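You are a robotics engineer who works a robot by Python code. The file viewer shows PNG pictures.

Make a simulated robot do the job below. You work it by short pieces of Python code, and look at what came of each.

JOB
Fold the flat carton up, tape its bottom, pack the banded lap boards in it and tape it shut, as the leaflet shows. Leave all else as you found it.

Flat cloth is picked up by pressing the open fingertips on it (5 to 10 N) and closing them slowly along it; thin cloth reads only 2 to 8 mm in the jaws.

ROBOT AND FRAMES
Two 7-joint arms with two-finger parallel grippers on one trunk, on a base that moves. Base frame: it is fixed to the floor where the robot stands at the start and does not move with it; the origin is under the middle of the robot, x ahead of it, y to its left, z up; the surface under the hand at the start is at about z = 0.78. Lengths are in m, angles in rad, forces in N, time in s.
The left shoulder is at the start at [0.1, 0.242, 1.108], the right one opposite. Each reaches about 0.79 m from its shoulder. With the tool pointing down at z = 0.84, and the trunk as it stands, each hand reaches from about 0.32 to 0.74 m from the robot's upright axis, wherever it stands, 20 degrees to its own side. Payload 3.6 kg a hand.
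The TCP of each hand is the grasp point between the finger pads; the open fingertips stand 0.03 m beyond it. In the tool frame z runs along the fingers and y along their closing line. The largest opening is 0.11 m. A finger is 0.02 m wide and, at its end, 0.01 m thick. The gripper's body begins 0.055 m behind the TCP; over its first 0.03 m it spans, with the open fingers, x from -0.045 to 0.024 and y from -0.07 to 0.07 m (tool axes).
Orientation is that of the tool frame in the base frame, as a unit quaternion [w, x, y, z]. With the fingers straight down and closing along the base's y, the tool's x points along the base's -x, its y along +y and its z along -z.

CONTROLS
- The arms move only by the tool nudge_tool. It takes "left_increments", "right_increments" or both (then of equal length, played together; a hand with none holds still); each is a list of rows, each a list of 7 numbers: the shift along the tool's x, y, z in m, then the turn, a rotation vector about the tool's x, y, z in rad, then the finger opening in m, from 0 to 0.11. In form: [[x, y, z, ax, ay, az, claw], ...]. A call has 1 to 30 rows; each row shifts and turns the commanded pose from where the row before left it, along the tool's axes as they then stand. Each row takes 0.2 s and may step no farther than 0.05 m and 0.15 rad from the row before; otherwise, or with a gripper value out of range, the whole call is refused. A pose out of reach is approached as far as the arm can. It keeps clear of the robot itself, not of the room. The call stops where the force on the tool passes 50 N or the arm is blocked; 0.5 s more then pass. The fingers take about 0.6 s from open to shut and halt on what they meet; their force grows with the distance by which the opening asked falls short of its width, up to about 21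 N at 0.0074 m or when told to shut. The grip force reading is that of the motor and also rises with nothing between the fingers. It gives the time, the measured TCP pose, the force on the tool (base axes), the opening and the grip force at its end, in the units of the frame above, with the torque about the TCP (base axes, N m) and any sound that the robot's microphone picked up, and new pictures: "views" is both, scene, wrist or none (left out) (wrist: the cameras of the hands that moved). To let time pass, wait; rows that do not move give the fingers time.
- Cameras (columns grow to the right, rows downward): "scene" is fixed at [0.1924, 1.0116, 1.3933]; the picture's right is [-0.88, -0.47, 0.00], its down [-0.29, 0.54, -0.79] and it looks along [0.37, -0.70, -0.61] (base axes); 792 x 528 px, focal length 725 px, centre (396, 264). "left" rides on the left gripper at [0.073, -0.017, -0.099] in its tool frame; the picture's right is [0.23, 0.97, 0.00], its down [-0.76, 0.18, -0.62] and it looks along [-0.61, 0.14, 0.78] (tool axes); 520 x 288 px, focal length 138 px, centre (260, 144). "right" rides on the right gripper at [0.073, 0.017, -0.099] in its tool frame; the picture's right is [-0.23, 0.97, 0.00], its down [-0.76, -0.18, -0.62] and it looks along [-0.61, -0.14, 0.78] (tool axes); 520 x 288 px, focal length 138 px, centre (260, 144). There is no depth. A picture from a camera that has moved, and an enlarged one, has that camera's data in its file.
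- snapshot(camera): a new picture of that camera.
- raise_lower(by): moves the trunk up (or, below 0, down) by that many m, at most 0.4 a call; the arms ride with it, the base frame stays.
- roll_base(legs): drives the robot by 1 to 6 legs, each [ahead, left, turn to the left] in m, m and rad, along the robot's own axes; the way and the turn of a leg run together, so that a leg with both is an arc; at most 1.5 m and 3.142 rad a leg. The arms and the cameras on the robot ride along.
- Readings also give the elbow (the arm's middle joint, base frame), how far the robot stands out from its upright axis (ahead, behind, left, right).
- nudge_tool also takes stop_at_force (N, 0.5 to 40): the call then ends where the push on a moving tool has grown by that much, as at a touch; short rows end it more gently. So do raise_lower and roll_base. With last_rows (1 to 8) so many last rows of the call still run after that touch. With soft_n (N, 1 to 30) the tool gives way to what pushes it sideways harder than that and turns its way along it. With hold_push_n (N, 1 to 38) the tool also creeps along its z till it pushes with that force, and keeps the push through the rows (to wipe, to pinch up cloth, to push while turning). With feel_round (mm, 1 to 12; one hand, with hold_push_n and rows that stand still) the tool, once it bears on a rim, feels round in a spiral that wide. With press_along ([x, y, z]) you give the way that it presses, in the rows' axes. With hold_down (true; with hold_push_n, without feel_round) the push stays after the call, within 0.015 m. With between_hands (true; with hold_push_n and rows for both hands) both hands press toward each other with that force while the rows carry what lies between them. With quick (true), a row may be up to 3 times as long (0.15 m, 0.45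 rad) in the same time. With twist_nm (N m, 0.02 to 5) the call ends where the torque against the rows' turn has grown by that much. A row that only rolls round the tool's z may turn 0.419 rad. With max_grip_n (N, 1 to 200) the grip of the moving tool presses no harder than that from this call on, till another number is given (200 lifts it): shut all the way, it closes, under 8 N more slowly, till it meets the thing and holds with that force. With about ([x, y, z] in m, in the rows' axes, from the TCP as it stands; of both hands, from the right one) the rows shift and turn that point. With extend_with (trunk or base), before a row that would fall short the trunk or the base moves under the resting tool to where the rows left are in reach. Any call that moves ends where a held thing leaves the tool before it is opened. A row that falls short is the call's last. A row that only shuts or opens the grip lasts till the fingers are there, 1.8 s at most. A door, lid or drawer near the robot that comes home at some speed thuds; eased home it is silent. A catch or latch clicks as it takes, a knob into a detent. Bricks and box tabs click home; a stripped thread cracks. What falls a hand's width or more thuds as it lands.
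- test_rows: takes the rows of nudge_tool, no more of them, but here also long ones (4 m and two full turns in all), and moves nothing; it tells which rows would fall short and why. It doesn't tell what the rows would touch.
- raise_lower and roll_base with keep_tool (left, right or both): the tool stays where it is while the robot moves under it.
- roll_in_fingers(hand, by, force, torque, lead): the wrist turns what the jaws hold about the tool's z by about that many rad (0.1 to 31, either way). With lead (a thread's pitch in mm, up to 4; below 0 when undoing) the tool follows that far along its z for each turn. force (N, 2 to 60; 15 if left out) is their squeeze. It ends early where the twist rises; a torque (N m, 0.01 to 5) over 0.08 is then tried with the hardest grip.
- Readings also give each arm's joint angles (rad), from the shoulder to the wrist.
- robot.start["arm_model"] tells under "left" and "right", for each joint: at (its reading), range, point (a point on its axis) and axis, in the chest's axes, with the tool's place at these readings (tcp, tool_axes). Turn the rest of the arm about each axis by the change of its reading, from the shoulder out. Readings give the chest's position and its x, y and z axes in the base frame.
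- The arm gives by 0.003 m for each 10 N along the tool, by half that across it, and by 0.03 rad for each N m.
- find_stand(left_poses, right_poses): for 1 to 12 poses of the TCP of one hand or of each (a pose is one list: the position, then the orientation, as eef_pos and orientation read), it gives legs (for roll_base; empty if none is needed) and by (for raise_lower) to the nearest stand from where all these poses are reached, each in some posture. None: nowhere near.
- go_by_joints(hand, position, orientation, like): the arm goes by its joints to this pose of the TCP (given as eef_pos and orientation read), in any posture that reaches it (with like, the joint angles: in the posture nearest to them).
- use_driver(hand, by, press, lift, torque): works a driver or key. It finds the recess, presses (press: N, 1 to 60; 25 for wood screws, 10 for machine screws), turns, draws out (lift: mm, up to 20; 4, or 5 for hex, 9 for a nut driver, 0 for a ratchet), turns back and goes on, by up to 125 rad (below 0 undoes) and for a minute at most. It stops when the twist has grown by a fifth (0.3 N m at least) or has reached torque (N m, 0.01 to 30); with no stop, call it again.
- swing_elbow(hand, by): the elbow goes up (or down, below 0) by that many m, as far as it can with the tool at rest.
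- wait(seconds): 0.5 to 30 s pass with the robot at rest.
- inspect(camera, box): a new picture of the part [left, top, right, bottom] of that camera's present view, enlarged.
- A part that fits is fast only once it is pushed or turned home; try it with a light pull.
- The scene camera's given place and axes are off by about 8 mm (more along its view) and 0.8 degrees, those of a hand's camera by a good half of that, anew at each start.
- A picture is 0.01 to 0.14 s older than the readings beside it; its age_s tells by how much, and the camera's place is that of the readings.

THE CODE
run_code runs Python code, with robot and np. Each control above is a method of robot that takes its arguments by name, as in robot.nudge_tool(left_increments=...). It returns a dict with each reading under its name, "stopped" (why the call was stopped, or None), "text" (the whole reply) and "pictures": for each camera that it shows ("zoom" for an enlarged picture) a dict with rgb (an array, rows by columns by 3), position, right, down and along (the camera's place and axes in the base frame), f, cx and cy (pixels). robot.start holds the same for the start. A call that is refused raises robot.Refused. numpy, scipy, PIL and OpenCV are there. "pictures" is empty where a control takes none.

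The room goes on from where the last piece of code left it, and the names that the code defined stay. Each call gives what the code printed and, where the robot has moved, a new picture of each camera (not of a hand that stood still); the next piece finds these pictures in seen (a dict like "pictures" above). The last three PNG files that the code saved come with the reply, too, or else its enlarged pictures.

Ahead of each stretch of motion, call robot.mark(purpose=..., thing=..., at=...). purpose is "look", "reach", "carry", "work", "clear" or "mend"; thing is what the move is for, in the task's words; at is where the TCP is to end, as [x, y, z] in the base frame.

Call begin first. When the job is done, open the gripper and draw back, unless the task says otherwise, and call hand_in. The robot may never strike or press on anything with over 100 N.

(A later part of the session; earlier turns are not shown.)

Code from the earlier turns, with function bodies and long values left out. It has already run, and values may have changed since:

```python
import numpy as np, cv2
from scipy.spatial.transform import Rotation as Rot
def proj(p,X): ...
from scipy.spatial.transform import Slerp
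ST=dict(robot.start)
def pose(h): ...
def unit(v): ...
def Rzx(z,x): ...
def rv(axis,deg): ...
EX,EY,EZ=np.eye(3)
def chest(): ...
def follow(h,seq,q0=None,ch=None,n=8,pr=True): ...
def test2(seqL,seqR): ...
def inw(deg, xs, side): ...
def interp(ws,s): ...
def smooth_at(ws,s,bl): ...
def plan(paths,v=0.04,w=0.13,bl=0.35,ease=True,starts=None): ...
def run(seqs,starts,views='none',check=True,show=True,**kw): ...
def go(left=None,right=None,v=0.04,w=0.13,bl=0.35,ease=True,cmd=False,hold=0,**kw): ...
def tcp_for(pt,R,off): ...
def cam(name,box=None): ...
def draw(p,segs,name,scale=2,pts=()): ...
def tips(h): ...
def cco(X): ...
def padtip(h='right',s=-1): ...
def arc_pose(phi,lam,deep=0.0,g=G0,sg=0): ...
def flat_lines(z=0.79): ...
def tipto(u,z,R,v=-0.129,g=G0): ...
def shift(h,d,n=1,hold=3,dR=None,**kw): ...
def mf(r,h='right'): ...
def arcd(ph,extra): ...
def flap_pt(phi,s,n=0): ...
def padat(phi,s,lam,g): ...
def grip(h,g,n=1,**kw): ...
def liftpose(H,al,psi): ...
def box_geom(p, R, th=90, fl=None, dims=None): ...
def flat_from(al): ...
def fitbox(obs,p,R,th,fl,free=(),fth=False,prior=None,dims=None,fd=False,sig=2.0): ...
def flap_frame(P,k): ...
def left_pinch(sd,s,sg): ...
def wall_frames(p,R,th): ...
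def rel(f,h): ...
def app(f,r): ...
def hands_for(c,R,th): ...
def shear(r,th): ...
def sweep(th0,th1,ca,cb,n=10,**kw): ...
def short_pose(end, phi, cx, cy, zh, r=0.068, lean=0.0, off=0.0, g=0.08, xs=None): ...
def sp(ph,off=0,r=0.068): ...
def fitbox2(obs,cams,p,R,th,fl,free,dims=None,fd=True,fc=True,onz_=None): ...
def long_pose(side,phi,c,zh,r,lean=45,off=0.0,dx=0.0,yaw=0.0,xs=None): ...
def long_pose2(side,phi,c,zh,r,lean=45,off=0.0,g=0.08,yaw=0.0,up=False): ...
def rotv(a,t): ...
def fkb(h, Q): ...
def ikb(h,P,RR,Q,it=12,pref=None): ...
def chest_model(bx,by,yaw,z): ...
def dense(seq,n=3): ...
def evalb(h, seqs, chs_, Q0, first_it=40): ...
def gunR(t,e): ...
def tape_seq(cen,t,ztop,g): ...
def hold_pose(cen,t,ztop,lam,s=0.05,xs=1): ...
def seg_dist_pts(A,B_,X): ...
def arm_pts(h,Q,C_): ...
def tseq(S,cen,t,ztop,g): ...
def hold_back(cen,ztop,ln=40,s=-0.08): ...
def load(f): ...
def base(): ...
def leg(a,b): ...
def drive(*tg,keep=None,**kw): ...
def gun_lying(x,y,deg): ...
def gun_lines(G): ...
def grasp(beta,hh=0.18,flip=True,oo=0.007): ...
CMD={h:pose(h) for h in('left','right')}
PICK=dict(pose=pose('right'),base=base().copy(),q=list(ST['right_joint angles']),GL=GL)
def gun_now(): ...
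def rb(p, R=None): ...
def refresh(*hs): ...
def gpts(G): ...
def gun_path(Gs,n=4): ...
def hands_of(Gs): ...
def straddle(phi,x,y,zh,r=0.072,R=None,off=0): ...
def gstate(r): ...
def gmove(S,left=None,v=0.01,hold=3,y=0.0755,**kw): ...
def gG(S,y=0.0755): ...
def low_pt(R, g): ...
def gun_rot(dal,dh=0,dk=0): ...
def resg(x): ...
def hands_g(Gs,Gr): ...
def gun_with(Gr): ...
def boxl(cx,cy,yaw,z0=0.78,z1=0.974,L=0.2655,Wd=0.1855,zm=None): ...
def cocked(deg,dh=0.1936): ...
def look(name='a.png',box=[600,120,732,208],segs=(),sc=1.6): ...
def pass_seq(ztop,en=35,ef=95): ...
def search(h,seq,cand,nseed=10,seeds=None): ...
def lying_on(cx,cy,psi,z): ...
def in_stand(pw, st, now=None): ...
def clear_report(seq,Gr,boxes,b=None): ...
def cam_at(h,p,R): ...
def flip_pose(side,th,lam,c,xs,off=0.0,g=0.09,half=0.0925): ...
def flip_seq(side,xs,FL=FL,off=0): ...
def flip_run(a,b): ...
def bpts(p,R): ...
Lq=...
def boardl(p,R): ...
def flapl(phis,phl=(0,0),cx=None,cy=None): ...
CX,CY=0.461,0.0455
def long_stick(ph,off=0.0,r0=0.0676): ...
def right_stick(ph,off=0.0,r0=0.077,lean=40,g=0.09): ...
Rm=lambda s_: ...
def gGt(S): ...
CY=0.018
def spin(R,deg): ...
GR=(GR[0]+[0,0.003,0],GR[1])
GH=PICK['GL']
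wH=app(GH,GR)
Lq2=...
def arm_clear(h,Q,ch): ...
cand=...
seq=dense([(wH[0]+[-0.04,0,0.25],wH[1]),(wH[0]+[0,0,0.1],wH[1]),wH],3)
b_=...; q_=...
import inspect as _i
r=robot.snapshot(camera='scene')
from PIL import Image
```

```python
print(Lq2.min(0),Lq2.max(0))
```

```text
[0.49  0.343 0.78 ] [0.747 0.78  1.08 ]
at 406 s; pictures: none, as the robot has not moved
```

```python
for h in('left','right'): CMD[h]=pose(h)
ch0=chest()
qL0=np.array(ST['left_joint angles'])
res=[]
pL,RL=pose('left')
tgt=np.array([0.594,0.018,0.83])
seqs=[];meta=[]
for x in(0.58,0.60,0.62,0.64,0.66):
  for y in(0.08,0.12,0.16,0.2):
    for z in(0.95,0.98,1.01):
      for az in(90,60,30,0):   # azimuth of tool x
        for lean,laz in((0,0),(20,-30),(20,-60),(20,-90),(35,-30),(35,-60),(35,-90),(50,-45),(50,-75)):
            zt=np.array([np.sin(np.radians(lean))*np.cos(np.radians(laz)),np.sin(np.radians(lean))*np.sin(np.radians(laz)),-np.cos(np.radians(lean))])
            R=Rzx(zt,[np.cos(np.radians(az)),np.sin(np.radians(az)),0]); p=np.array([x,y,z])
            c=cam_at('left',p,R); d=c['position']-tgt; dist=np.linalg.norm(d)
            uv=proj(c,np.array([tgt,tgt+[0,0,0.055],tgt-[0,0,0.05]]))
            if not((uv[:,0]>30).all() and (uv[:,0]<490).all() and (uv[:,1]>10).all() and (uv[:,1]<200).all()): continue
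            if d[0]<0.05: continue
            mid=(np.array([0.47,0.12,0.97]),Rzx([0.2,-0.5,-0.8],[-0.8,0.6,0]))
            mid2=((mid[0]+p)/2+[0,0,0.02],Rzx((unit([0.2,-0.5,-0.8])+zt),[np.cos(np.radians((az+143)/2)),np.sin(np.radians((az+143)/2)),0]))
            seqs.append(dense([(pL,RL),mid,mid2,(p,R)],3)); meta.append((x,y,z,az,lean,laz,d[0]/dist,dist))
print(len(seqs))
mm,em,body,QQ=evalb('left',seqs,[ch0]*len(seqs),np.tile(qL0,(len(seqs),1)))
ok=np.where((em<0.003)&(mm>0.15))[0]; print(len(ok))
out=[]
for i in ok:
    cl=arm_clear('left',QQ[i],ch0)
    out.append((meta[i][6]/meta[i][7]**0.5,i,cl[0]))
out.sort(reverse=True)
n=0
for s,i,c in out:
    if c>0.085:
        print(i,np.round(meta[i],2),'mm %.2f clear %.3f'%(mm[i],c),QQ[i,-1].round(2)); n+=1
        if n>20: break
```

```text
852
220
187 [  0.62   0.12   0.95   0.    50.   -75.     0.28   0.28] mm 0.48 clear 0.107 [ 1.37  0.21 -0.68  0.52  1.63 -1.12 -2.31]
425 [  0.64   0.12   1.01   0.    50.   -75.     0.3    0.33] mm 0.16 clear 0.121 [ 1.58  0.12 -0.61  0.2   1.65 -1.19 -2.42]
443 [  0.64   0.16   0.95   0.    35.   -60.     0.28   0.31] mm 0.47 clear 0.116 [ 1.45  0.23 -0.84  0.5   1.45 -1.25 -2.11]
416 [  0.64   0.12   1.01  30.    50.   -75.     0.28   0.32] mm 0.16 clear 0.121 [ 1.58  0.12 -0.6   0.2   1.64 -1.19 -2.08]
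90 [  0.6    0.16   0.95   0.    35.   -90.     0.27   0.3 ] mm 0.25 clear 0.104 [ 1.51  0.16 -0.67  0.29  1.67 -1.52 -2.25]
823 [  0.66   0.2    0.98   0.    35.   -60.     0.29   0.37] mm 0.49 clear 0.089 [ 1.49  0.3  -0.78  0.52  1.49 -1.35 -2.13]
173 [  0.62   0.08   1.01   0.    50.   -75.     0.26   0.3 ] mm 0.16 clear 0.153 [ 1.59  0.05 -0.65  0.19  1.62 -1.13 -2.37]
201 [  0.62   0.12   0.98   0.    50.   -75.     0.26   0.3 ] mm 0.56 clear 0.110 [ 1.39  0.24 -0.68  0.6   1.62 -1.18 -2.2 ]
180 [  0.62   0.12   0.95  30.    50.   -75.     0.25   0.27] mm 0.48 clear 0.107 [ 1.36  0.21 -0.66  0.52  1.62 -1.13 -1.96]
43 [  0.6    0.08   0.95   0.    50.   -75.     0.24   0.25] mm 0.45 clear 0.145 [ 1.39  0.13 -0.73  0.48  1.59 -1.06 -2.27]
650 [  0.66   0.12   0.95   0.    50.   -45.     0.25   0.29] mm 0.56 clear 0.139 [ 1.41  0.22 -1.03  0.59  1.2  -0.8  -1.91]
722 [  0.66   0.16   0.95   0.    35.   -30.     0.26   0.31] mm 0.42 clear 0.153 [ 1.51  0.16 -1.07  0.46  1.21 -1.15 -1.94]
502 [  0.64   0.2    0.95   0.    20.   -30.     0.26   0.33] mm 0.26 clear 0.143 [ 1.58  0.13 -0.98  0.3   1.36 -1.46 -2.06]
464 [  0.64   0.16   0.98   0.    35.   -60.     0.26   0.34] mm 0.52 clear 0.123 [ 1.49  0.24 -0.83  0.55  1.46 -1.33 -2.04]
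185 [  0.62   0.12   0.95   0.    35.   -60.     0.24   0.28] mm 0.42 clear 0.154 [ 1.48  0.14 -0.88  0.46  1.42 -1.21 -2.05]
848 [  0.66   0.2    1.01   0.    35.   -60.     0.28   0.39] mm 0.51 clear 0.107 [ 1.53  0.31 -0.77  0.55  1.5  -1.42 -2.08]
98 [  0.6    0.16   0.98   0.    35.   -90.     0.25   0.32] mm 0.36 clear 0.112 [ 1.52  0.2  -0.67  0.4   1.69 -1.6  -2.14]
166 [  0.62   0.08   1.01  30.    50.   -75.     0.24   0.29] mm 0.16 clear 0.153 [ 1.59  0.05 -0.64  0.19  1.61 -1.13 -2.03]
298 [  0.62   0.2    1.01   0.    35.   -90.     0.27   0.37] mm 0.29 clear 0.102 [ 1.59  0.25 -0.62  0.33  1.72 -1.7  -2.17]
113 [  0.6    0.2    0.95   0.    20.   -90.     0.25   0.32] mm 0.27 clear 0.114 [ 1.55  0.18 -0.77  0.31  1.61 -1.71 -2.08]
11 [  0.58   0.12   0.95   0.    35.   -90.     0.22   0.26] mm 0.23 clear 0.142 [ 1.52  0.09 -0.7   0.27  1.65 -1.46 -2.21]
at 406 s; pictures: none, as the robot has not moved
```

```python
seqs=[];meta=[]
for x in(0.64,0.66,0.68,0.70,0.72,0.74):
  for y in(0.06,0.10,0.14,0.18):
    for z in(0.93,0.96,0.99):
      for az in(150,120,90,60,45):   # azimuth of tool x
        for lean,laz in((20,-30),(20,-60),(20,-90),(35,-30),(35,-60),(35,-90),(50,-45),(50,-60),(50,-75),(65,-45),(65,-60)):
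            zt=np.array([np.sin(np.radians(lean))*np.cos(np.radians(laz)),np.sin(np.radians(lean))*np.sin(np.radians(laz)),-np.cos(np.radians(lean))])
            R=Rzx(zt,[np.cos(np.radians(az)),np.sin(np.radians(az)),0]); p=np.array([x,y,z])
            c=cam_at('left',p,R); d=c['position']-tgt; dist=np.linalg.norm(d)
            uv=proj(c,np.array([tgt,tgt+[0,0,0.055],tgt-[0,0,0.05]]))
            if not((uv[:,0]>30).all() and (uv[:,0]<490).all() and (uv[:,1]>10).all() and (uv[:,1]<230).all()): continue
            if d[0]<0.05: continue
            sl=Slerp([0,1],Rot.from_matrix([RL,R]))
            mid=(np.array([0.47,0.115,0.965]),sl(0.15).as_matrix())
            seqs.append(dense([(pL,RL),mid,(p,R)],5)); meta.append((x,y,z,az,lean,laz,d[0]/dist,dist,np.degrees(Rot.from_matrix(RL.T@R).magnitude()),*uv[0]))
print(len(seqs))
mm,em,body,QQ=evalb('left',seqs,[ch0]*len(seqs),np.tile(qL0,(len(seqs),1)))
ok=np.where((em<0.003)&(mm>0.2))[0]; print(len(ok))
out=[]
for i in ok:
    cl=arm_clear('left',QQ[i],ch0)
    out.append((meta[i][6]/meta[i][7]**0.5-meta[i][8]/400,i,cl[0]))
out.sort(reverse=True)
n=0
for s,i,c in out:
    if c>0.095:
        print(i,np.round(meta[i],2),'mm %.2f clear %.3f'%(mm[i],c),QQ[i,-1].round(2)); n+=1
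        if n>20: break
```

```text
2008
102
276 [  0.66   0.14   0.93  60.    50.   -60.     0.24   0.28 137.83 213.49 137.13] mm 0.33 clear 0.101 [ 1.4   0.18 -0.74  0.36  1.51 -0.88 -1.69]
305 [  0.66   0.14   0.96  45.    50.   -60.     0.26   0.3  148.29 214.35 134.17] mm 0.48 clear 0.102 [ 1.4   0.24 -0.78  0.51  1.48 -0.95 -1.72]
588 [  0.68   0.14   0.93  45.    65.   -45.     0.25   0.28 150.99 199.08 173.5 ] mm 0.62 clear 0.100 [ 1.44  0.35 -1.54  0.65  1.29 -0.21 -1.28]
615 [  0.68   0.14   0.96  45.    50.   -45.     0.25   0.31 147.47 203.73 158.72] mm 0.44 clear 0.124 [ 1.44  0.21 -0.96  0.48  1.27 -0.8  -1.5 ]
577 [  0.68   0.14   0.93  60.    65.   -45.     0.23   0.28 144.88 189.53 168.61] mm 0.61 clear 0.100 [ 1.42  0.34 -1.48  0.65  1.28 -0.23 -1.2 ]
547 [  0.68   0.1    0.99  60.    65.   -45.     0.23   0.28 144.88 145.48 147.53] mm 0.52 clear 0.140 [ 1.47  0.23 -1.26  0.56  1.25 -0.41 -1.26]
295 [  0.66   0.14   0.96  60.    50.   -60.     0.23   0.3  137.83 205.14 126.34] mm 0.48 clear 0.102 [ 1.4   0.24 -0.76  0.51  1.47 -0.96 -1.54]
604 [  0.68   0.14   0.96  60.    50.   -45.     0.23   0.3  137.97 191.04 150.9 ] mm 0.44 clear 0.124 [ 1.44  0.21 -0.94  0.48  1.26 -0.81 -1.33]
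536 [  0.68   0.1    0.99  90.    65.   -45.     0.2    0.26 129.41 116.77 116.69] mm 0.52 clear 0.140 [ 1.45  0.22 -1.18  0.56  1.21 -0.44 -1.  ]
324 [  0.66   0.14   0.99  45.    50.   -60.     0.24   0.32 148.29 206.01 125.65] mm 0.55 clear 0.106 [ 1.43  0.26 -0.78  0.58  1.47 -1.02 -1.63]
566 [  0.68   0.14   0.93  90.    65.   -45.     0.2    0.27 129.41 165.04 151.81] mm 0.61 clear 0.100 [ 1.38  0.34 -1.35  0.65  1.24 -0.27 -0.98]
618 [  0.68   0.14   0.96  45.    65.   -45.     0.23   0.3  150.99 186.45 166.01] mm 0.71 clear 0.103 [ 1.43  0.39 -1.38  0.75  1.16 -0.34 -1.21]
62 [  0.64   0.1    0.96  45.    50.   -60.     0.22   0.27 148.29 207.02 121.44] mm 0.45 clear 0.140 [ 1.42  0.16 -0.84  0.49  1.44 -0.9  -1.65]
607 [  0.68   0.14   0.96  60.    65.   -45.     0.22   0.29 144.88 176.58 159.85] mm 0.71 clear 0.103 [ 1.42  0.39 -1.34  0.75  1.15 -0.36 -1.11]
645 [  0.68   0.14   0.99  45.    50.   -45.     0.23   0.32 147.47 195.51 150.57] mm 0.52 clear 0.127 [ 1.47  0.24 -0.95  0.56  1.26 -0.89 -1.42]
314 [  0.66   0.14   0.99  60.    50.   -60.     0.22   0.32 137.83 197.22 116.09] mm 0.55 clear 0.106 [ 1.42  0.26 -0.76  0.58  1.46 -1.03 -1.44]
634 [  0.68   0.14   0.99  60.    50.   -45.     0.21   0.32 137.97 182.93 141.24] mm 0.52 clear 0.127 [ 1.47  0.24 -0.93  0.56  1.25 -0.89 -1.25]
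596 [  0.68   0.14   0.96  90.    65.   -45.     0.19   0.28 129.41 151.28 138.99] mm 0.71 clear 0.103 [ 1.38  0.38 -1.24  0.75  1.13 -0.39 -0.87]
247 [  0.66   0.1    0.96  45.    50.   -45.     0.21   0.27 147.47 196.15 145.62] mm 0.37 clear 0.163 [ 1.47  0.11 -1.    0.4   1.24 -0.77 -1.44]
378 [  0.66   0.18   0.99  45.    35.   -60.     0.23   0.36 143.99 234.97 133.63] mm 0.27 clear 0.114 [ 1.57  0.19 -0.74  0.31  1.45 -1.31 -1.57]
88 [  0.64   0.14   0.93  45.    50.   -60.     0.21   0.28 148.29 229.29 135.63] mm 0.67 clear 0.100 [ 1.3   0.31 -0.85  0.71  1.44 -0.9  -1.6 ]
at 406 s; pictures: none, as the robot has not moved
```

```python
a=cam('left'); b=cam('right')
Image.fromarray(cv2.resize(np.vstack([a['rgb'],b['rgb']]),None,fx=2,fy=2,interpolation=cv2.INTER_CUBIC)).save('a.png')
for i in(615,604,577,547,305):
    p,R=seqs[i][-1][:2]; c=cam_at('left',p,R)
    print(i,proj(c,np.array([[0.594,y,z] for y in(-0.007,0.043) for z in(0.885,0.78)])).round(0).tolist())
```

```text
615 [[227.0, 176.0], [198.0, 148.0], [213.0, 175.0], [181.0, 142.0]]
604 [[214.0, 172.0], [186.0, 139.0], [200.0, 169.0], [169.0, 130.0]]
577 [[219.0, 184.0], [177.0, 156.0], [209.0, 187.0], [158.0, 152.0]]
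547 [[182.0, 167.0], [137.0, 136.0], [160.0, 165.0], [105.0, 127.0]]
305 [[237.0, 152.0], [208.0, 123.0], [224.0, 150.0], [192.0, 117.0]]
at 406 s; pictures: a.png
```

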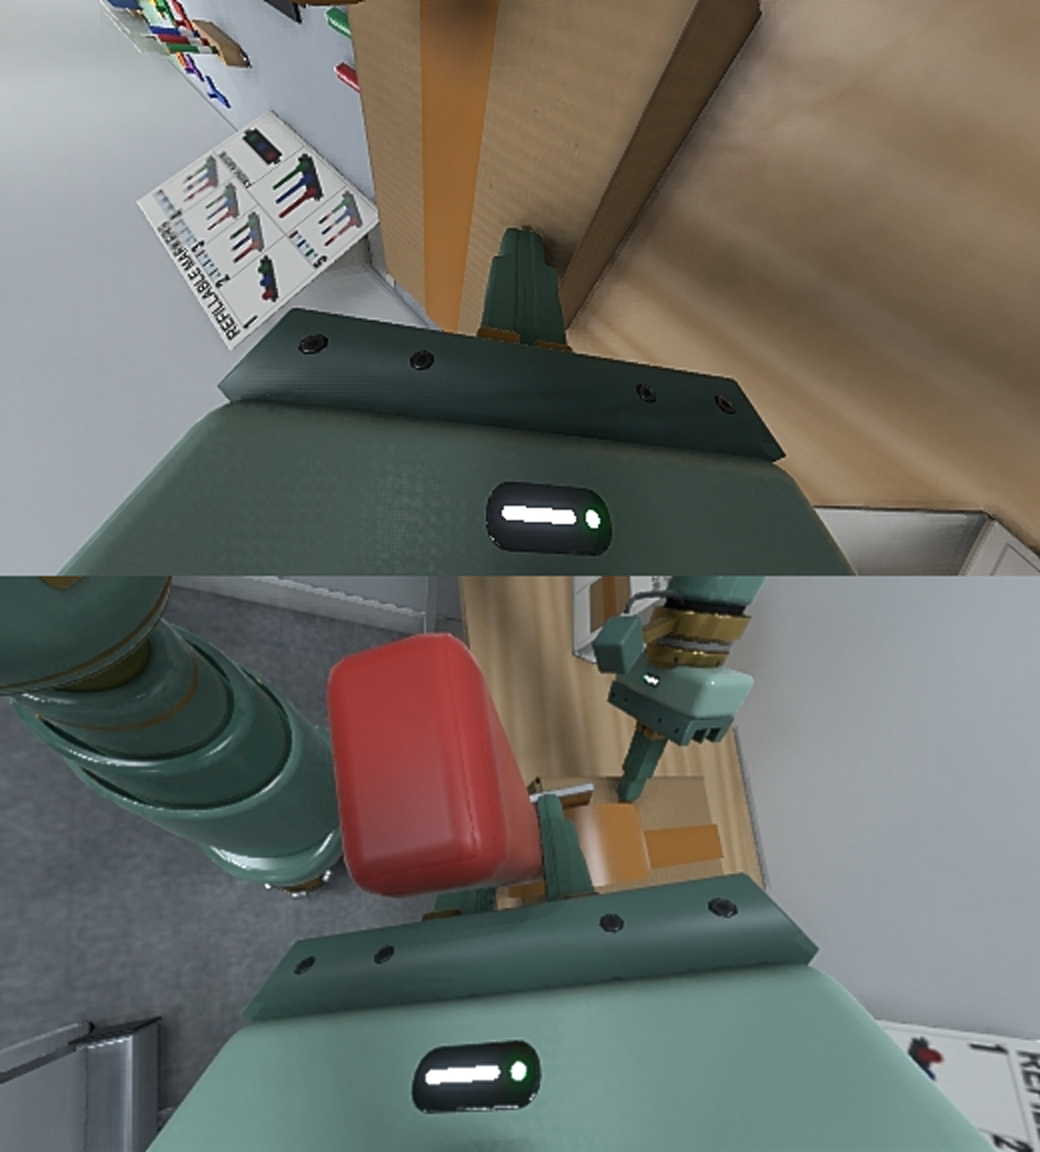

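```python
n=0
for s,i,c in out:
    p,R=seqs[i][-1][:2]; cc=cam_at('left',p,R); uv=proj(cc,np.array([[0.594,y,z] for y in(-0.007,0.043) for z in(0.885,0.78)]))
    if c>0.095 and uv[:,1].max()<150 and uv[:,0].max()<235:
        print(i,np.round(meta[i],2),'mm %.2f clear %.3f'%(mm[i],c),uv.round(0).tolist()); n+=1
        if n>6: break
wH=app(GH,GR); STN=(0.0,0.75,80)
G0=gun_now(); print(G0)
GC=in_stand((GH[0]+[0,0,0.34],GH[1]),STN); print(GC)
print(Rot.from_matrix(GC[1]@G0[1].T).as_rotvec(), np.degrees(Rot.from_matrix(GC[1]@G0[1].T).magnitude()))
G1,G2=gGt([(0.287,0.843,62),(0.27,0.96,66)])
sl=Slerp([0,1],Rot.from_matrix([G2[1],GC[1]]))
h2,hC=app(G2,GR),app(GC,GR)
sq=[app(G1,GR),h2]+[(h2[0]+(hC[0]-h2[0])*s,sl(s).as_matrix()@GR[1]) for s in(0.2,0.4,0.6,0.8,1)]
for w in sq:
    Rg=w[1]@GR[1].T; print(w[0].round(3),'z',w[1][:,2].round(2),'handle',Rg[:,1].round(2),'roller',(w[0]-Rg@GR[0]).round(3))
Q=follow('right',sq)
clear_report(sq,GR,{'box':((0.3275,-0.075,0.78),(0.594,0.111,0.885))})
```

```text
295 [  0.66   0.14   0.96  60.    50.   -60.     0.23   0.3  137.83 205.14 126.34] mm 0.48 clear 0.102 [[226.0, 148.0], [199.0, 114.0], [214.0, 145.0], [183.0, 104.0]]
536 [  0.68   0.1    0.99  90.    65.   -45.     0.2    0.26 129.41 116.77 116.69] mm 0.52 clear 0.140 [[158.0, 148.0], [106.0, 100.0], [134.0, 141.0], [66.0, 78.0]]
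324 [  0.66   0.14   0.99  45.    50.   -60.     0.24   0.32 148.29 206.01 125.65] mm 0.55 clear 0.106 [[228.0, 143.0], [201.0, 116.0], [214.0, 140.0], [184.0, 109.0]]
62 [  0.64   0.1    0.96  45.    50.   -60.     0.22   0.27 148.29 207.02 121.44] mm 0.45 clear 0.140 [[234.0, 143.0], [201.0, 111.0], [217.0, 138.0], [181.0, 101.0]]
314 [  0.66   0.14   0.99  60.    50.   -60.     0.22   0.32 137.83 197.22 116.09] mm 0.55 clear 0.106 [[218.0, 138.0], [193.0, 105.0], [205.0, 132.0], [176.0, 94.0]]
75 [  0.64   0.1    0.99  45.    50.   -60.     0.2    0.29 148.29 197.64 112.07] mm 0.53 clear 0.143 [[224.0, 133.0], [193.0, 103.0], [206.0, 126.0], [172.0, 92.0]]
114 [  0.64   0.14   0.99  45.    50.   -60.     0.18   0.32 148.29 211.5  118.36] mm 0.73 clear 0.109 [[234.0, 136.0], [206.0, 109.0], [220.0, 132.0], [189.0, 101.0]]
(array([0.31  , 0.0189, 0.8338]), array([[ 0.8744, -0.4852,  0.0066],
       [ 0.0054, -0.004 , -1.    ],
       [ 0.4852,  0.8744, -0.0009]]))
(array([-0.0706, -0.0634,  1.149 ]), array([[-0.978 , -0.2085,  0.    ],
       [ 0.2085, -0.978 ,  0.    ],
       [ 0.    ,  0.    ,  1.    ]]))
[-0.6695 -1.8059  1.7998] 151.03580994766713
[0.218 0.016 1.036] z [ 0.36  0.67 -0.65] handle [-0.47  0.    0.88] roller [0.287 0.018 0.843]
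[0.215 0.016 1.157] z [ 0.31  0.67 -0.68] handle [-0.41  0.    0.91] roller [0.27  0.018 0.96 ]
[ 0.144 -0.038  1.156] z [ 0.3   0.7  -0.64] handle [-0.7  -0.11  0.71] roller [ 0.265 -0.025  0.991]
[ 0.072 -0.093  1.155] z [ 0.27  0.73 -0.63] handle [-0.83 -0.33  0.45] roller [ 0.234 -0.043  1.04 ]
[ 0.001 -0.147  1.154] z [ 0.22  0.75 -0.62] handle [-0.78 -0.6   0.2 ] roller [ 0.167 -0.045  1.092]
[-0.071 -0.201  1.152] z [ 0.18  0.75 -0.64] handle [-0.55 -0.84  0.03] roller [ 0.063 -0.047  1.133]
[-0.142 -0.255  1.151] z [ 0.15  0.73 -0.67] handle [-0.21 -0.98 -0.  ] roller [-0.071 -0.063  1.149]
   [ 1.23  0.88 -0.97  1.92 -1.66  1.4  -1.79] err 0.000 elbow [-0.116 -0.194  1.083]
   [ 1.53  0.81 -0.93  1.83 -1.6   1.68 -1.7 ] err 0.000 elbow [-0.082 -0.196  1.145]
   [ 1.43  1.08 -0.83  1.91 -1.45  1.75 -2.43] err 0.000 elbow [-0.166 -0.212  1.142]
   [ 0.89  1.08 -0.13  1.9  -1.66  2.18 -3.  ] err 0.045 elbow [-0.208 -0.199  1.081]
   [ 0.66  1.08  0.19  1.81 -1.66  2.38 -3.  ] err 0.192 elbow [-0.234 -0.188  1.062]
   [ 0.67  0.99  0.28  1.63 -1.66  2.7  -3.  ] err 0.341 elbow [-0.219 -0.183  1.044]
   [ 0.5   1.21  0.32  1.69 -1.69  2.82 -3.  ] err 0.491 elbow [-0.272 -0.187  1.087]
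{'chest': 0.397, 'zmin': 0.831, 'box': 0.023}
at 406 s; pictures: none, as the robot has not moved
```

```python
def rollpath(a,b,roll_sign,ss,bul=np.zeros(3)):
    za,zb=a[1][:,2],b[1][:,2]; ax=np.cross(za,zb); an=np.degrees(np.arctan2(np.linalg.norm(ax),za@zb))
    Rm=rv(ax,an)@a[1]; M=Rm.T@b[1]; ro=np.degrees(np.arctan2(M[1,0],M[0,0]))
    if ro*roll_sign<0: ro+=360*roll_sign
    return [(a[0]+(b[0]-a[0])*s+np.array(bul)*4*s*(1-s),rv(ax,an*s)@a[1]@rv(EZ,ro*s)) for s in ss],ro
P,ro=rollpath(h2,hC,1,np.linspace(0,1,9)[1:],bul=(0.03,-0.03,0)); print(ro)
sq=[app(G1,GR),h2]+P
for w in sq:
    Rg=w[1]@GR[1].T; print(w[0].round(3),'z',w[1][:,2].round(2),'handle',Rg[:,1].round(2),'roller',(w[0]-Rg@GR[0]).round(3))
Q=follow('right',sq)
clear_report(sq,GR,{'box':((0.3275,-0.075,0.78),(0.594,0.111,0.885))})
ch1=chest_model(*base()[:2],np.degrees(base()[2]),1.23)
print('raised');Q=follow('right',sq,ch=ch1)
```

```text
205.3627972949775
[0.218 0.016 1.036] z [ 0.36  0.67 -0.65] handle [-0.47  0.    0.88] roller [0.287 0.018 0.843]
[0.215 0.016 1.157] z [ 0.31  0.67 -0.68] handle [-0.41  0.    0.91] roller [0.27  0.018 0.96 ]
[ 0.183 -0.031  1.157] z [ 0.29  0.68 -0.68] handle [-0.11 -0.06  0.99] roller [ 0.178 -0.008  0.953]
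[ 0.148 -0.075  1.156] z [ 0.27  0.69 -0.68] handle [ 0.17 -0.2   0.97] roller [ 0.091 -0.016  0.968]
[ 0.109 -0.114  1.155] z [ 0.25  0.69 -0.68] handle [ 0.38 -0.39  0.84] roller [ 0.019 -0.013  1.001]
[ 0.066 -0.15   1.154] z [ 0.23  0.7  -0.67] handle [ 0.48 -0.6   0.64] roller [-0.031 -0.006  1.045]
[ 0.02  -0.182  1.154] z [ 0.21  0.71 -0.67] handle [ 0.45 -0.79  0.41] roller [-0.06  -0.004  1.091]
[-0.03  -0.21   1.153] z [ 0.19  0.72 -0.67] handle [ 0.31 -0.93  0.2 ] roller [-0.069 -0.01   1.128]
[-0.084 -0.235  1.152] z [ 0.17  0.72 -0.67] handle [ 0.07 -1.    0.05] roller [-0.069 -0.03   1.149]
[-0.142 -0.255  1.151] z [ 0.15  0.73 -0.67] handle [-0.21 -0.98 -0.  ] roller [-0.071 -0.063  1.149]
   [ 1.23  0.88 -0.97  1.92 -1.66  1.4  -1.79] err 0.000 elbow [-0.116 -0.194  1.083]
   [ 1.53  0.81 -0.93  1.83 -1.6   1.68 -1.7 ] err 0.000 elbow [-0.082 -0.196  1.145]
   [ 1.52  0.94 -0.92  1.8  -1.54  1.78 -1.42] err 0.000 elbow [-0.122 -0.207  1.148]
   [ 1.51  1.07 -0.92  1.77 -1.49  1.89 -1.15] err 0.000 elbow [-0.162 -0.212  1.154]
   [ 1.52  1.2  -0.95  1.72 -1.48  2.01 -0.9 ] err 0.000 elbow [-0.199 -0.213  1.162]
   [ 1.54  1.31 -0.98  1.67 -1.5   2.16 -0.66] err 0.000 elbow [-0.233 -0.209  1.169]
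   [ 1.56  1.41 -1.03  1.61 -1.58  2.35 -0.45] err 0.000 elbow [-0.264 -0.202  1.175]
   [ 1.59  1.51 -1.07  1.54 -1.76  2.61 -0.31] err 0.000 elbow [-0.291 -0.193  1.18 ]
   [ 0.65  1.65 -0.24  1.45 -1.95  2.86 -0.28] err 0.004 elbow [-0.319 -0.179  1.203]
   [ 0.55  1.9  -0.47  1.35 -1.84  2.86 -0.2 ] err 0.000 elbow [-0.336 -0.156  1.265]
{'chest': 0.345, 'zmin': 0.831, 'box': 0.023}
raised
   [ 1.11  0.83 -1.03  1.81 -1.67  1.33 -1.9 ] err 0.000 elbow [-0.128 -0.178  1.118]
   [ 1.39  0.81 -0.99  1.8  -1.63  1.59 -1.77] err 0.000 elbow [-0.101 -0.187  1.177]
   [ 1.37  0.94 -0.97  1.77 -1.56  1.68 -1.49] err 0.000 elbow [-0.14  -0.198  1.182]
   [ 1.37  1.06 -0.97  1.74 -1.51  1.78 -1.22] err 0.000 elbow [-0.177 -0.204  1.19 ]
   [ 1.37  1.18 -0.99  1.69 -1.48  1.9  -0.95] err 0.000 elbow [-0.212 -0.205  1.2  ]
   [ 1.38  1.29 -1.02  1.65 -1.49  2.03 -0.7 ] err 0.000 elbow [-0.246 -0.202  1.21 ]
   [ 1.39  1.4  -1.06  1.59 -1.54  2.19 -0.47] err 0.000 elbow [-0.276 -0.196  1.219]
   [ 1.4   1.49 -1.1   1.53 -1.64  2.38 -0.27] err 0.000 elbow [-0.303 -0.188  1.227]
   [ 1.4   1.58 -1.12  1.45 -1.84  2.62 -0.14] err 0.000 elbow [-0.327 -0.178  1.233]
   [ 0.92  1.69 -0.75  1.36 -2.04  2.86 -0.1 ] err 0.000 elbow [-0.348 -0.166  1.255]
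at 406 s; pictures: none, as the robot has not moved
```

```python
print({k:(v if not isinstance(v,tuple) else [np.round(x,3).tolist() if hasattr(x,'__len__') else x for x in v]) for k,v in PICK.items()})
sc=cam('scene')
def onz(p,uv,z):
    d=p['along']+p['right']*(uv[0]-p['cx'])/p['f']+p['down']*(uv[1]-p['cy'])/p['f']; return p['position']+d*(z-p['position'][2])/d[2]
print(onz(sc,(562,502),0),onz(sc,(600,320),0.76),onz(sc,(460,527),0.78),onz(sc,(590,330),0.78))
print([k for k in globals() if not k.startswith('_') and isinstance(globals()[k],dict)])
print(robot.start.get('stands out'))
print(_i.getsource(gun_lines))
```

```text
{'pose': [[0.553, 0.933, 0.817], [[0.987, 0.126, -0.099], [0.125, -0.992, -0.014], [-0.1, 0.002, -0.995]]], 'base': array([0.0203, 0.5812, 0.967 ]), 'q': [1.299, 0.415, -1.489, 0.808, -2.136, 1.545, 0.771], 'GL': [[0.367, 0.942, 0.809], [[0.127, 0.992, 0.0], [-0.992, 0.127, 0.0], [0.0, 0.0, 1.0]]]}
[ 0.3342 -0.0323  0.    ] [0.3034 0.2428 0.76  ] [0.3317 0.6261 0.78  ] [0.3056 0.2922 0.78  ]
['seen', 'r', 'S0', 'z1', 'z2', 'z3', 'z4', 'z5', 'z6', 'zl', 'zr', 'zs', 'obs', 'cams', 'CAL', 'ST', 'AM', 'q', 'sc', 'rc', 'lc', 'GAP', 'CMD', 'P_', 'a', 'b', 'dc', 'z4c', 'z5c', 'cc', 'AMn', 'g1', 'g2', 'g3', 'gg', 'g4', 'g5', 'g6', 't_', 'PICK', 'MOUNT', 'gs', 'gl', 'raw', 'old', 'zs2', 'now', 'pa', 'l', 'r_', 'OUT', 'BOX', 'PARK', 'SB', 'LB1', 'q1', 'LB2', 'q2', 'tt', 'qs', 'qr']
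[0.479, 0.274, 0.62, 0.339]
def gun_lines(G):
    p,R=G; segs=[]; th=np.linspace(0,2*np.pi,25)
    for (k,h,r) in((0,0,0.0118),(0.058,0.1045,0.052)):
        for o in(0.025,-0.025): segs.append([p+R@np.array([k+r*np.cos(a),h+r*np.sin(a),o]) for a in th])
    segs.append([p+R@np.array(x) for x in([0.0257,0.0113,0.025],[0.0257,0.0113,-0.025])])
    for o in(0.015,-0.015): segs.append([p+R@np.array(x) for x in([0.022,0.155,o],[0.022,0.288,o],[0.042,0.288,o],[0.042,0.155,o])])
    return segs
at 406 s; pictures: none, as the robot has not moved
```

```python
b0=base(); B0=(b0[0],b0[1],np.degrees(b0[2]))
def to_stand(pw,a,b):  # pose riding from stand a to stand b
    Rz=rv(EZ,b[2]-a[2]); return np.array([b[0],b[1],0])+Rz@(pw[0]-np.array([a[0],a[1],0])),Rz@pw[1]
qR0=np.array(ST['right_joint angles'])
def sweep(h,q,route,z,G=None):
    S=np.concatenate([np.linspace(route[i],route[i+1],8) for i in range(len(route)-1)]); o=[]
    for s in S:
        ch=chest_model(*s,z); c=arm_clear(h,q[None],ch); g=9;gy=0
        if G is not None:
            X=gpts(to_stand(G,route[0],s)); g=np.linalg.norm(X[::4,None]-Lq2[None],axis=2).min(); gy=X[:,1].max()
        o.append((c[0],c[1],g,gy))
    o=np.array(o); return o[:,0].min().round(3),o[:,1].max().round(3),o[:,2].min().round(3),o[:,3].max().round(3)
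rows=[]
for STN in((0.0,0.75,80),(0.0,0.8,80),(0.0,0.72,90),(0.0,0.77,86)):
  route=np.array([B0,(-0.13,0.5,35),(-0.10,0.68,STN[2]-3),STN])
  for zc in(1.05,1.10,1.15):
    for s in(0.6,0.7,0.8,0.9):
      for pull in(0,0.05):
        hT=to_stand(app((GH[0]+[0,0,zc-0.811],GH[1]),GR),STN,B0)
        P,ro=rollpath(h2,hT,1,np.linspace(0,s,6)[1:]); 
        d=unit(np.r_[b0[:2]-P[-1][0][:2],0])*pull; P=[(p+d*(k+1)/5+[0,0,(zc-P[-1][0][2])*(k+1)/5],R) for k,(p,R) in enumerate(P)]
        chA=chest_model(*B0,1.23); chB=chest_model(*STN,1.23)
        mm1,em1,bd1,Q1=evalb('right',[dense([h2]+P,2)],[chA],np.array([[1.39,0.81,-0.99,1.8,-1.63,1.59,-1.77]]))
        hc=to_stand(P[-1],B0,STN); hA=(wH[0]+[0,0,0.08],wH[1])
        P2,_=rollpath(hc,hA,1,np.linspace(0,1,6),bul=(0,0,0.03))
        mm2,em2,bd2,Q2=evalb('right',[dense(P2+[wH],2)],[chB],Q1[:,-1])
        Rg=P[-1][1]@GR[1].T; G=(P[-1][0]-Rg@GR[0],Rg); X=gpts(G)
        sw=sweep('right',Q1[0,-1],route,1.23,G); c2=arm_clear('right',Q2[0],chB)
        rows.append((min(sw[0],c2[0]),STN,zc,s,pull,round(mm1[0],2),round(mm2[0],2),round(max(em1[0],em2[0]),3),sw,np.round(c2,3),round(np.hypot(*(X[:,:2]-b0[:2]).T).min(),3),Q2[0,-1].round(2)))
rows=[r for r in rows if r[7]<0.003 and min(r[5],r[6])>0.3 and r[8][1]<1.1 and r[9][1]<1.11]
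rows.sort(key=lambda r:-r[0])
for r in rows[:14]: print(*r[1:])
```

```text
(0.0, 0.77, 86) 1.15 0.7 0 0.53 0.67 0.0 (np.float64(0.203), np.float64(1.038), np.float64(0.152), np.float64(1.095)) [0.128 1.038 0.712 1.146] 0.302 [ 0.68  1.35 -1.6   0.88 -1.04  1.76 -0.17]
(0.0, 0.77, 86) 1.15 0.8 0 0.53 0.63 0.0 (np.float64(0.187), np.float64(1.011), np.float64(0.123), np.float64(1.055)) [0.127 1.011 0.712 1.147] 0.32 [ 0.69  1.35 -1.62  0.88 -1.03  1.76 -0.18]
(0.0, 0.77, 86) 1.15 0.9 0 0.53 0.54 0.0 (np.float64(0.166), np.float64(0.984), np.float64(0.097), np.float64(1.009)) [0.127 0.984 0.712 1.147] 0.35 [ 0.7   1.35 -1.64  0.88 -1.02  1.76 -0.18]
(0.0, 0.77, 86) 1.15 0.6 0 0.53 0.6 0.0 (np.float64(0.213), np.float64(1.064), np.float64(0.186), np.float64(1.126)) [0.127 1.064 0.712 1.146] 0.294 [ 0.66  1.35 -1.57  0.88 -1.05  1.76 -0.17]
(0.0, 0.77, 86) 1.15 0.9 0.05 0.45 0.45 0.0 (np.float64(0.199), np.float64(0.967), np.float64(0.142), np.float64(0.991)) [0.127 0.967 0.712 1.146] 0.3 [ 0.65  1.35 -1.56  0.88 -1.05  1.76 -0.17]
(0.0, 0.77, 86) 1.15 0.8 0.05 0.43 0.52 0.0 (np.float64(0.22), np.float64(0.99), np.float64(0.168), np.float64(1.034)) [0.127 0.99  0.712 1.145] 0.271 [ 0.64  1.35 -1.54  0.88 -1.06  1.77 -0.17]
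(0.0, 0.77, 86) 1.15 0.7 0.05 0.41 0.46 0.0 (np.float64(0.238), np.float64(1.013), np.float64(0.196), np.float64(1.07)) [0.127 1.013 0.712 1.145] 0.252 [ 0.62  1.35 -1.52  0.88 -1.07  1.77 -0.17]
(0.0, 0.77, 86) 1.1 0.9 0 0.52 0.6 0.0 (np.float64(0.129), np.float64(0.984), np.float64(0.079), np.float64(1.009)) [0.127 0.984 0.712 1.145] 0.35 [ 0.62  1.35 -1.52  0.88 -1.07  1.77 -0.17]
(0.0, 0.77, 86) 1.1 0.8 0 0.52 0.65 0.0 (np.float64(0.15), np.float64(1.011), np.float64(0.105), np.float64(1.055)) [0.127 1.011 0.712 1.145] 0.32 [ 0.62  1.35 -1.51  0.88 -1.07  1.77 -0.17]
(0.0, 0.77, 86) 1.1 0.7 0 0.52 0.66 0.0 (np.float64(0.168), np.float64(1.038), np.float64(0.133), np.float64(1.095)) [0.127 1.038 0.712 1.144] 0.302 [ 0.61  1.35 -1.49  0.88 -1.08  1.77 -0.16]
(0.0, 0.77, 86) 1.15 0.6 0.05 0.38 0.39 0.0 (np.float64(0.23), np.float64(1.036), np.float64(0.229), np.float64(1.097)) [0.127 1.036 0.712 1.144] 0.244 [ 0.6   1.35 -1.49  0.88 -1.08  1.77 -0.16]
(0.0, 0.77, 86) 1.1 0.6 0 0.51 0.59 0.0 (np.float64(0.187), np.float64(1.064), np.float64(0.167), np.float64(1.126)) [0.126 1.064 0.712 1.144] 0.294 [ 0.59  1.35 -1.48  0.88 -1.09  1.77 -0.16]
(0.0, 0.77, 86) 1.1 0.9 0.05 0.44 0.48 0.0 (np.float64(0.163), np.float64(0.967), np.float64(0.126), np.float64(0.991)) [0.126 0.967 0.712 1.144] 0.3 [ 0.58  1.35 -1.45  0.88 -1.1   1.78 -0.16]
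(0.0, 0.77, 86) 1.1 0.8 0.05 0.42 0.53 0.0 (np.float64(0.184), np.float64(0.99), np.float64(0.153), np.float64(1.034)) [0.126 0.99  0.712 1.143] 0.271 [ 0.57  1.35 -1.44  0.88 -1.1   1.78 -0.16]
at 406 s; pictures: none, as the robot has not moved
```

```python
lean,laz,az=50,-60,50
zt=np.array([np.sin(np.radians(lean))*np.cos(np.radians(laz)),np.sin(np.radians(lean))*np.sin(np.radians(laz)),-np.cos(np.radians(lean))])
Rk=Rzx(zt,[np.cos(np.radians(az)),np.sin(np.radians(az)),0]); pk=np.array([0.653,0.112,0.968])
sl=Slerp([0,1],Rot.from_matrix([RL,Rk]))
Lp=[(pL+[0,0.002,0.012],RL,0),(np.array([0.48,0.112,0.965]),sl(0.2).as_matrix(),0),(pk,Rk,0)]
Qs=np.array(follow('left',Lp)); print(arm_clear('left',Qs,ch0))
cc=cam_at('left',pk,Rk); print(proj(cc,np.array([[0.594,y,z] for y in(-0.007,0.043) for z in(0.885,0.78)])).round(0).tolist())
G1,G2,G3=gGt([(0.288,0.840,62),(0.275,0.88,63),(0.268,0.94,65)])
Rp=hands_of([G1,G2,G3])
robot.mark(purpose='look',thing="tape ends on the carton's far wall",at=pk.tolist())
r=go(left=Lp,right=Rp,v=0.025,w=0.12,views='both')
gstate(r)
z=cam('left',[165,85,265,165]); Image.fromarray(z['rgb']).save('a.png')
```

```text
[ 1.01  0.34 -0.77  1.51  1.32 -1.5   1.75] err 0.000 elbow [0.308 0.476 0.992]
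   [ 1.15  0.36 -0.8   1.42  1.38 -1.55  1.26] err 0.000 elbow [0.33  0.471 1.028]
   [ 1.46  0.14 -0.78  0.37  1.47 -0.92 -1.7 ] err 0.000 elbow [0.336 0.392 1.111]
(np.float64(0.13203226187967385), np.float64(0.5211067964692521), np.float64(0.6285501281249518), np.float64(0.9915289275766966))
[[227.0, 144.0], [197.0, 112.0], [211.0, 140.0], [177.0, 102.0]]
t 412.0 stopped: None
  left [0.6534 0.1122 0.9658] z [ 0.385 -0.661 -0.644] x [ 0.769  0.616 -0.172] F [-0.1, -0.1, 0.3] T [0.05, -0.07, 0.02] gap 0.0 15.4 q [ 1.45  0.15 -0.77  0.39  1.45 -0.92 -1.68]
  right [0.2071 0.0167 1.1363] z [ 0.333  0.665 -0.668] x [-0.291  0.747  0.598] F [0.2, 0.2, -4.0] T [0.02, 0.22, -0.04] gap 0.0219 20.9 q [ 1.46  0.86 -0.92  1.9  -1.6   1.61 -1.69]
  * left joints allow a turn about the tool's z of [1.222, -4.887]
  * right joints allow a turn about the tool's z of [4.712, -1.222]
  * stops so far 1
   err left [ 0.4  0.2 -2.2] mm [ 0.2 -0.   0.1] deg; rows 23
   err right [-2.4  0.9 -0. ] mm [-0.2 -0.6 -0.4] deg; rows 23
t 412.0 None | roller [0.2677 0.018  0.9406] e 64.4 F [0.2 0.2 0.2] T [ 0.03 -0.   -0.04] gap 0.0219 | left [0.6534 0.1122 0.9658] [-0.1 -0.1  0.3] []
at 412 s; pictures: scene, right, left, a.png
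```

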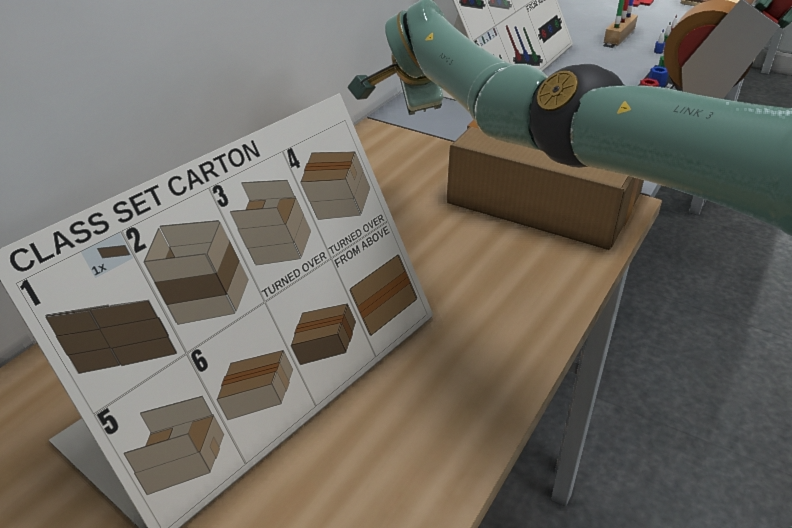

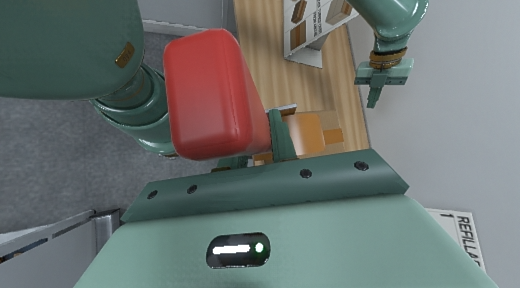

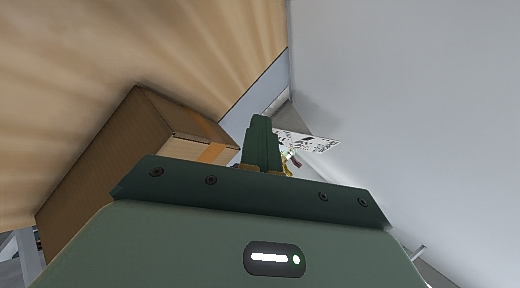

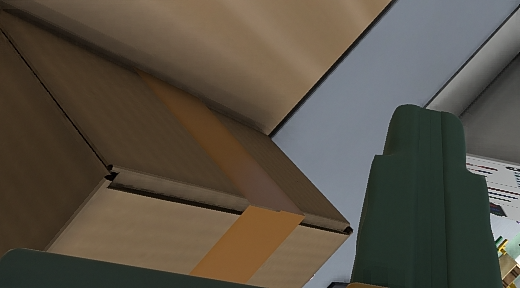

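```python
def bright(z,g=0.6,k=330):
    z2=dict(z); z2['rgb']=np.clip((z['rgb'].astype(float)/255)**g*k,0,255).astype(np.uint8); return z2
z=cam('left',[175,92,235,140]); zb=bright(z)
draw(zb,[],'a.png',2.2)
segs=boxl(CX,CY,0,z1=0.885)+[[[0.594,-0.03,zz],[0.594,-0.015,zz]] for zz in(0.865,0.845,0.825,0.805)]
draw(zb,segs,'b.png',2.2)
look('c.png',[585,150,675,255],sc=1.6)
```

```text
at 412 s; pictures: a.png, b.png, c.png
```

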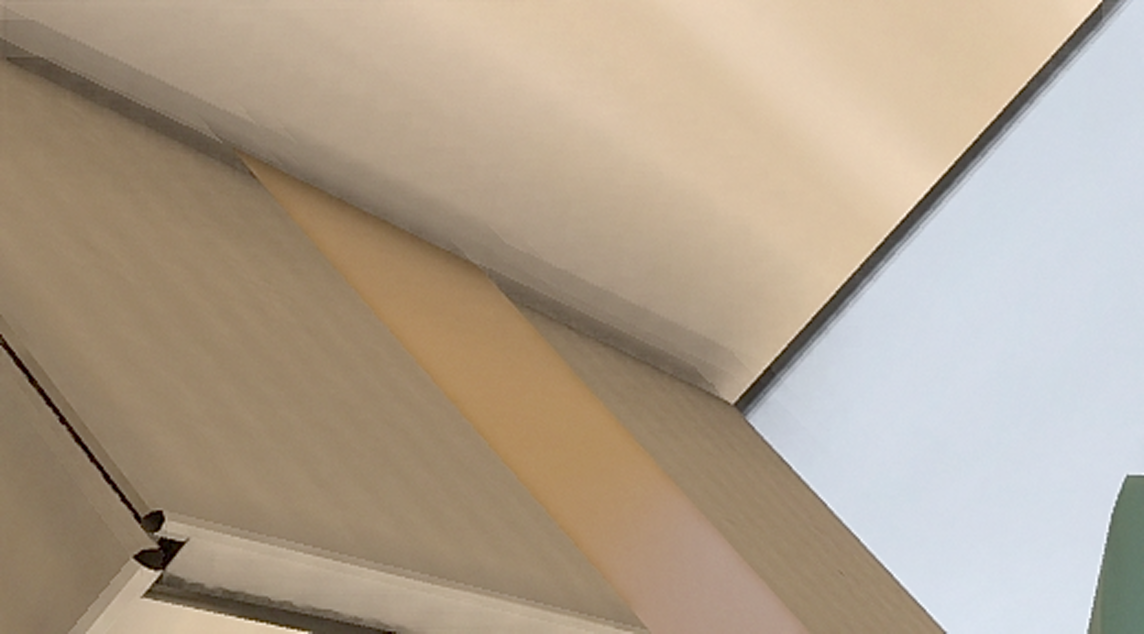

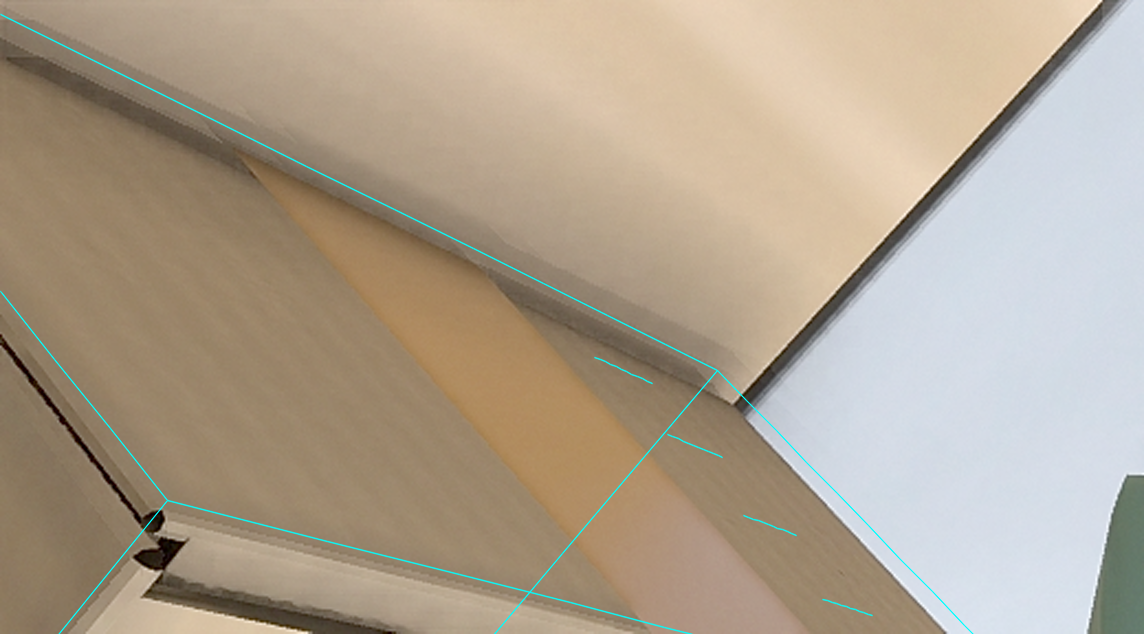

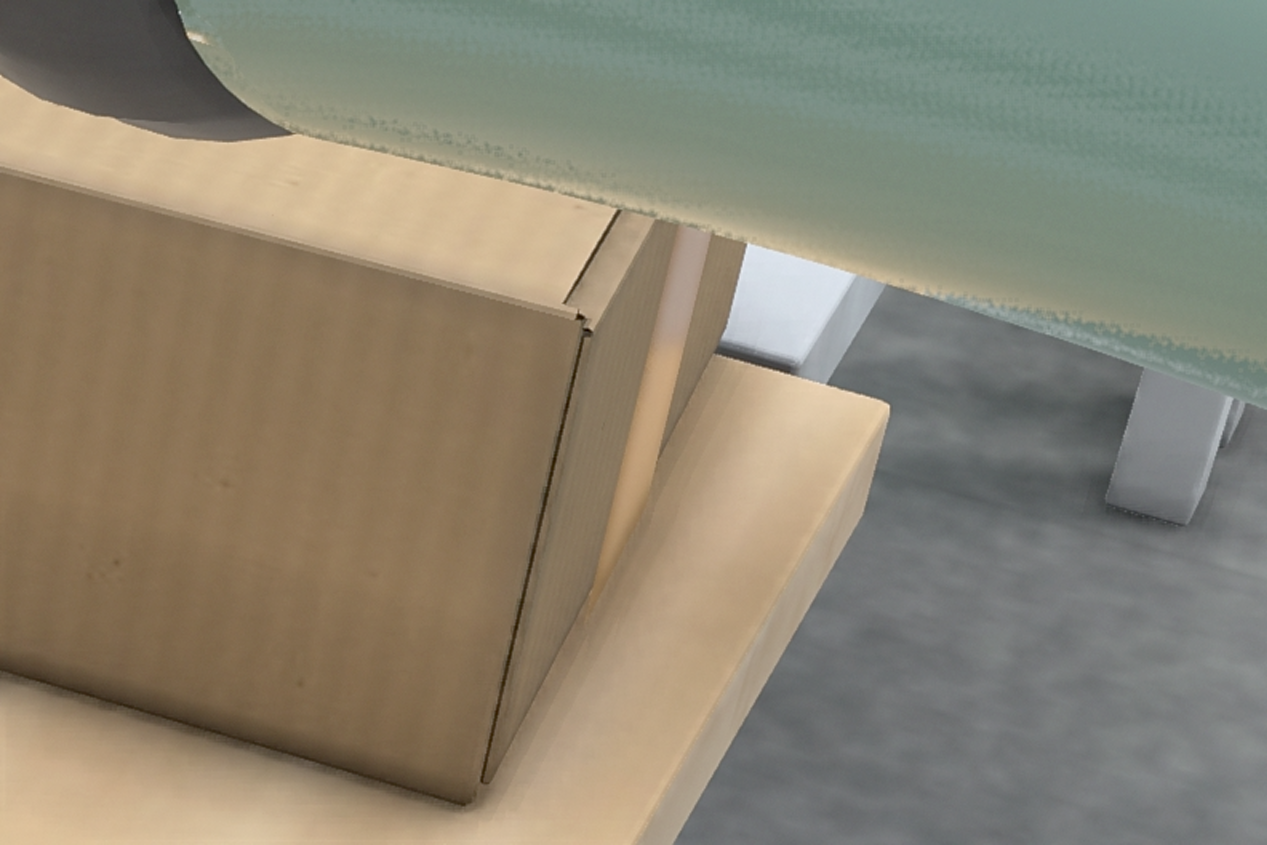

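```python
z=cam('left',[190,122,242,162]); draw(bright(z,0.7,290),[],'a.png',2.6)
z=cam('right',[280,95,360,165]); draw(bright(z,0.8,270),[],'b.png',2.6)
```

```text
at 412 s; pictures: a.png, b.png
```

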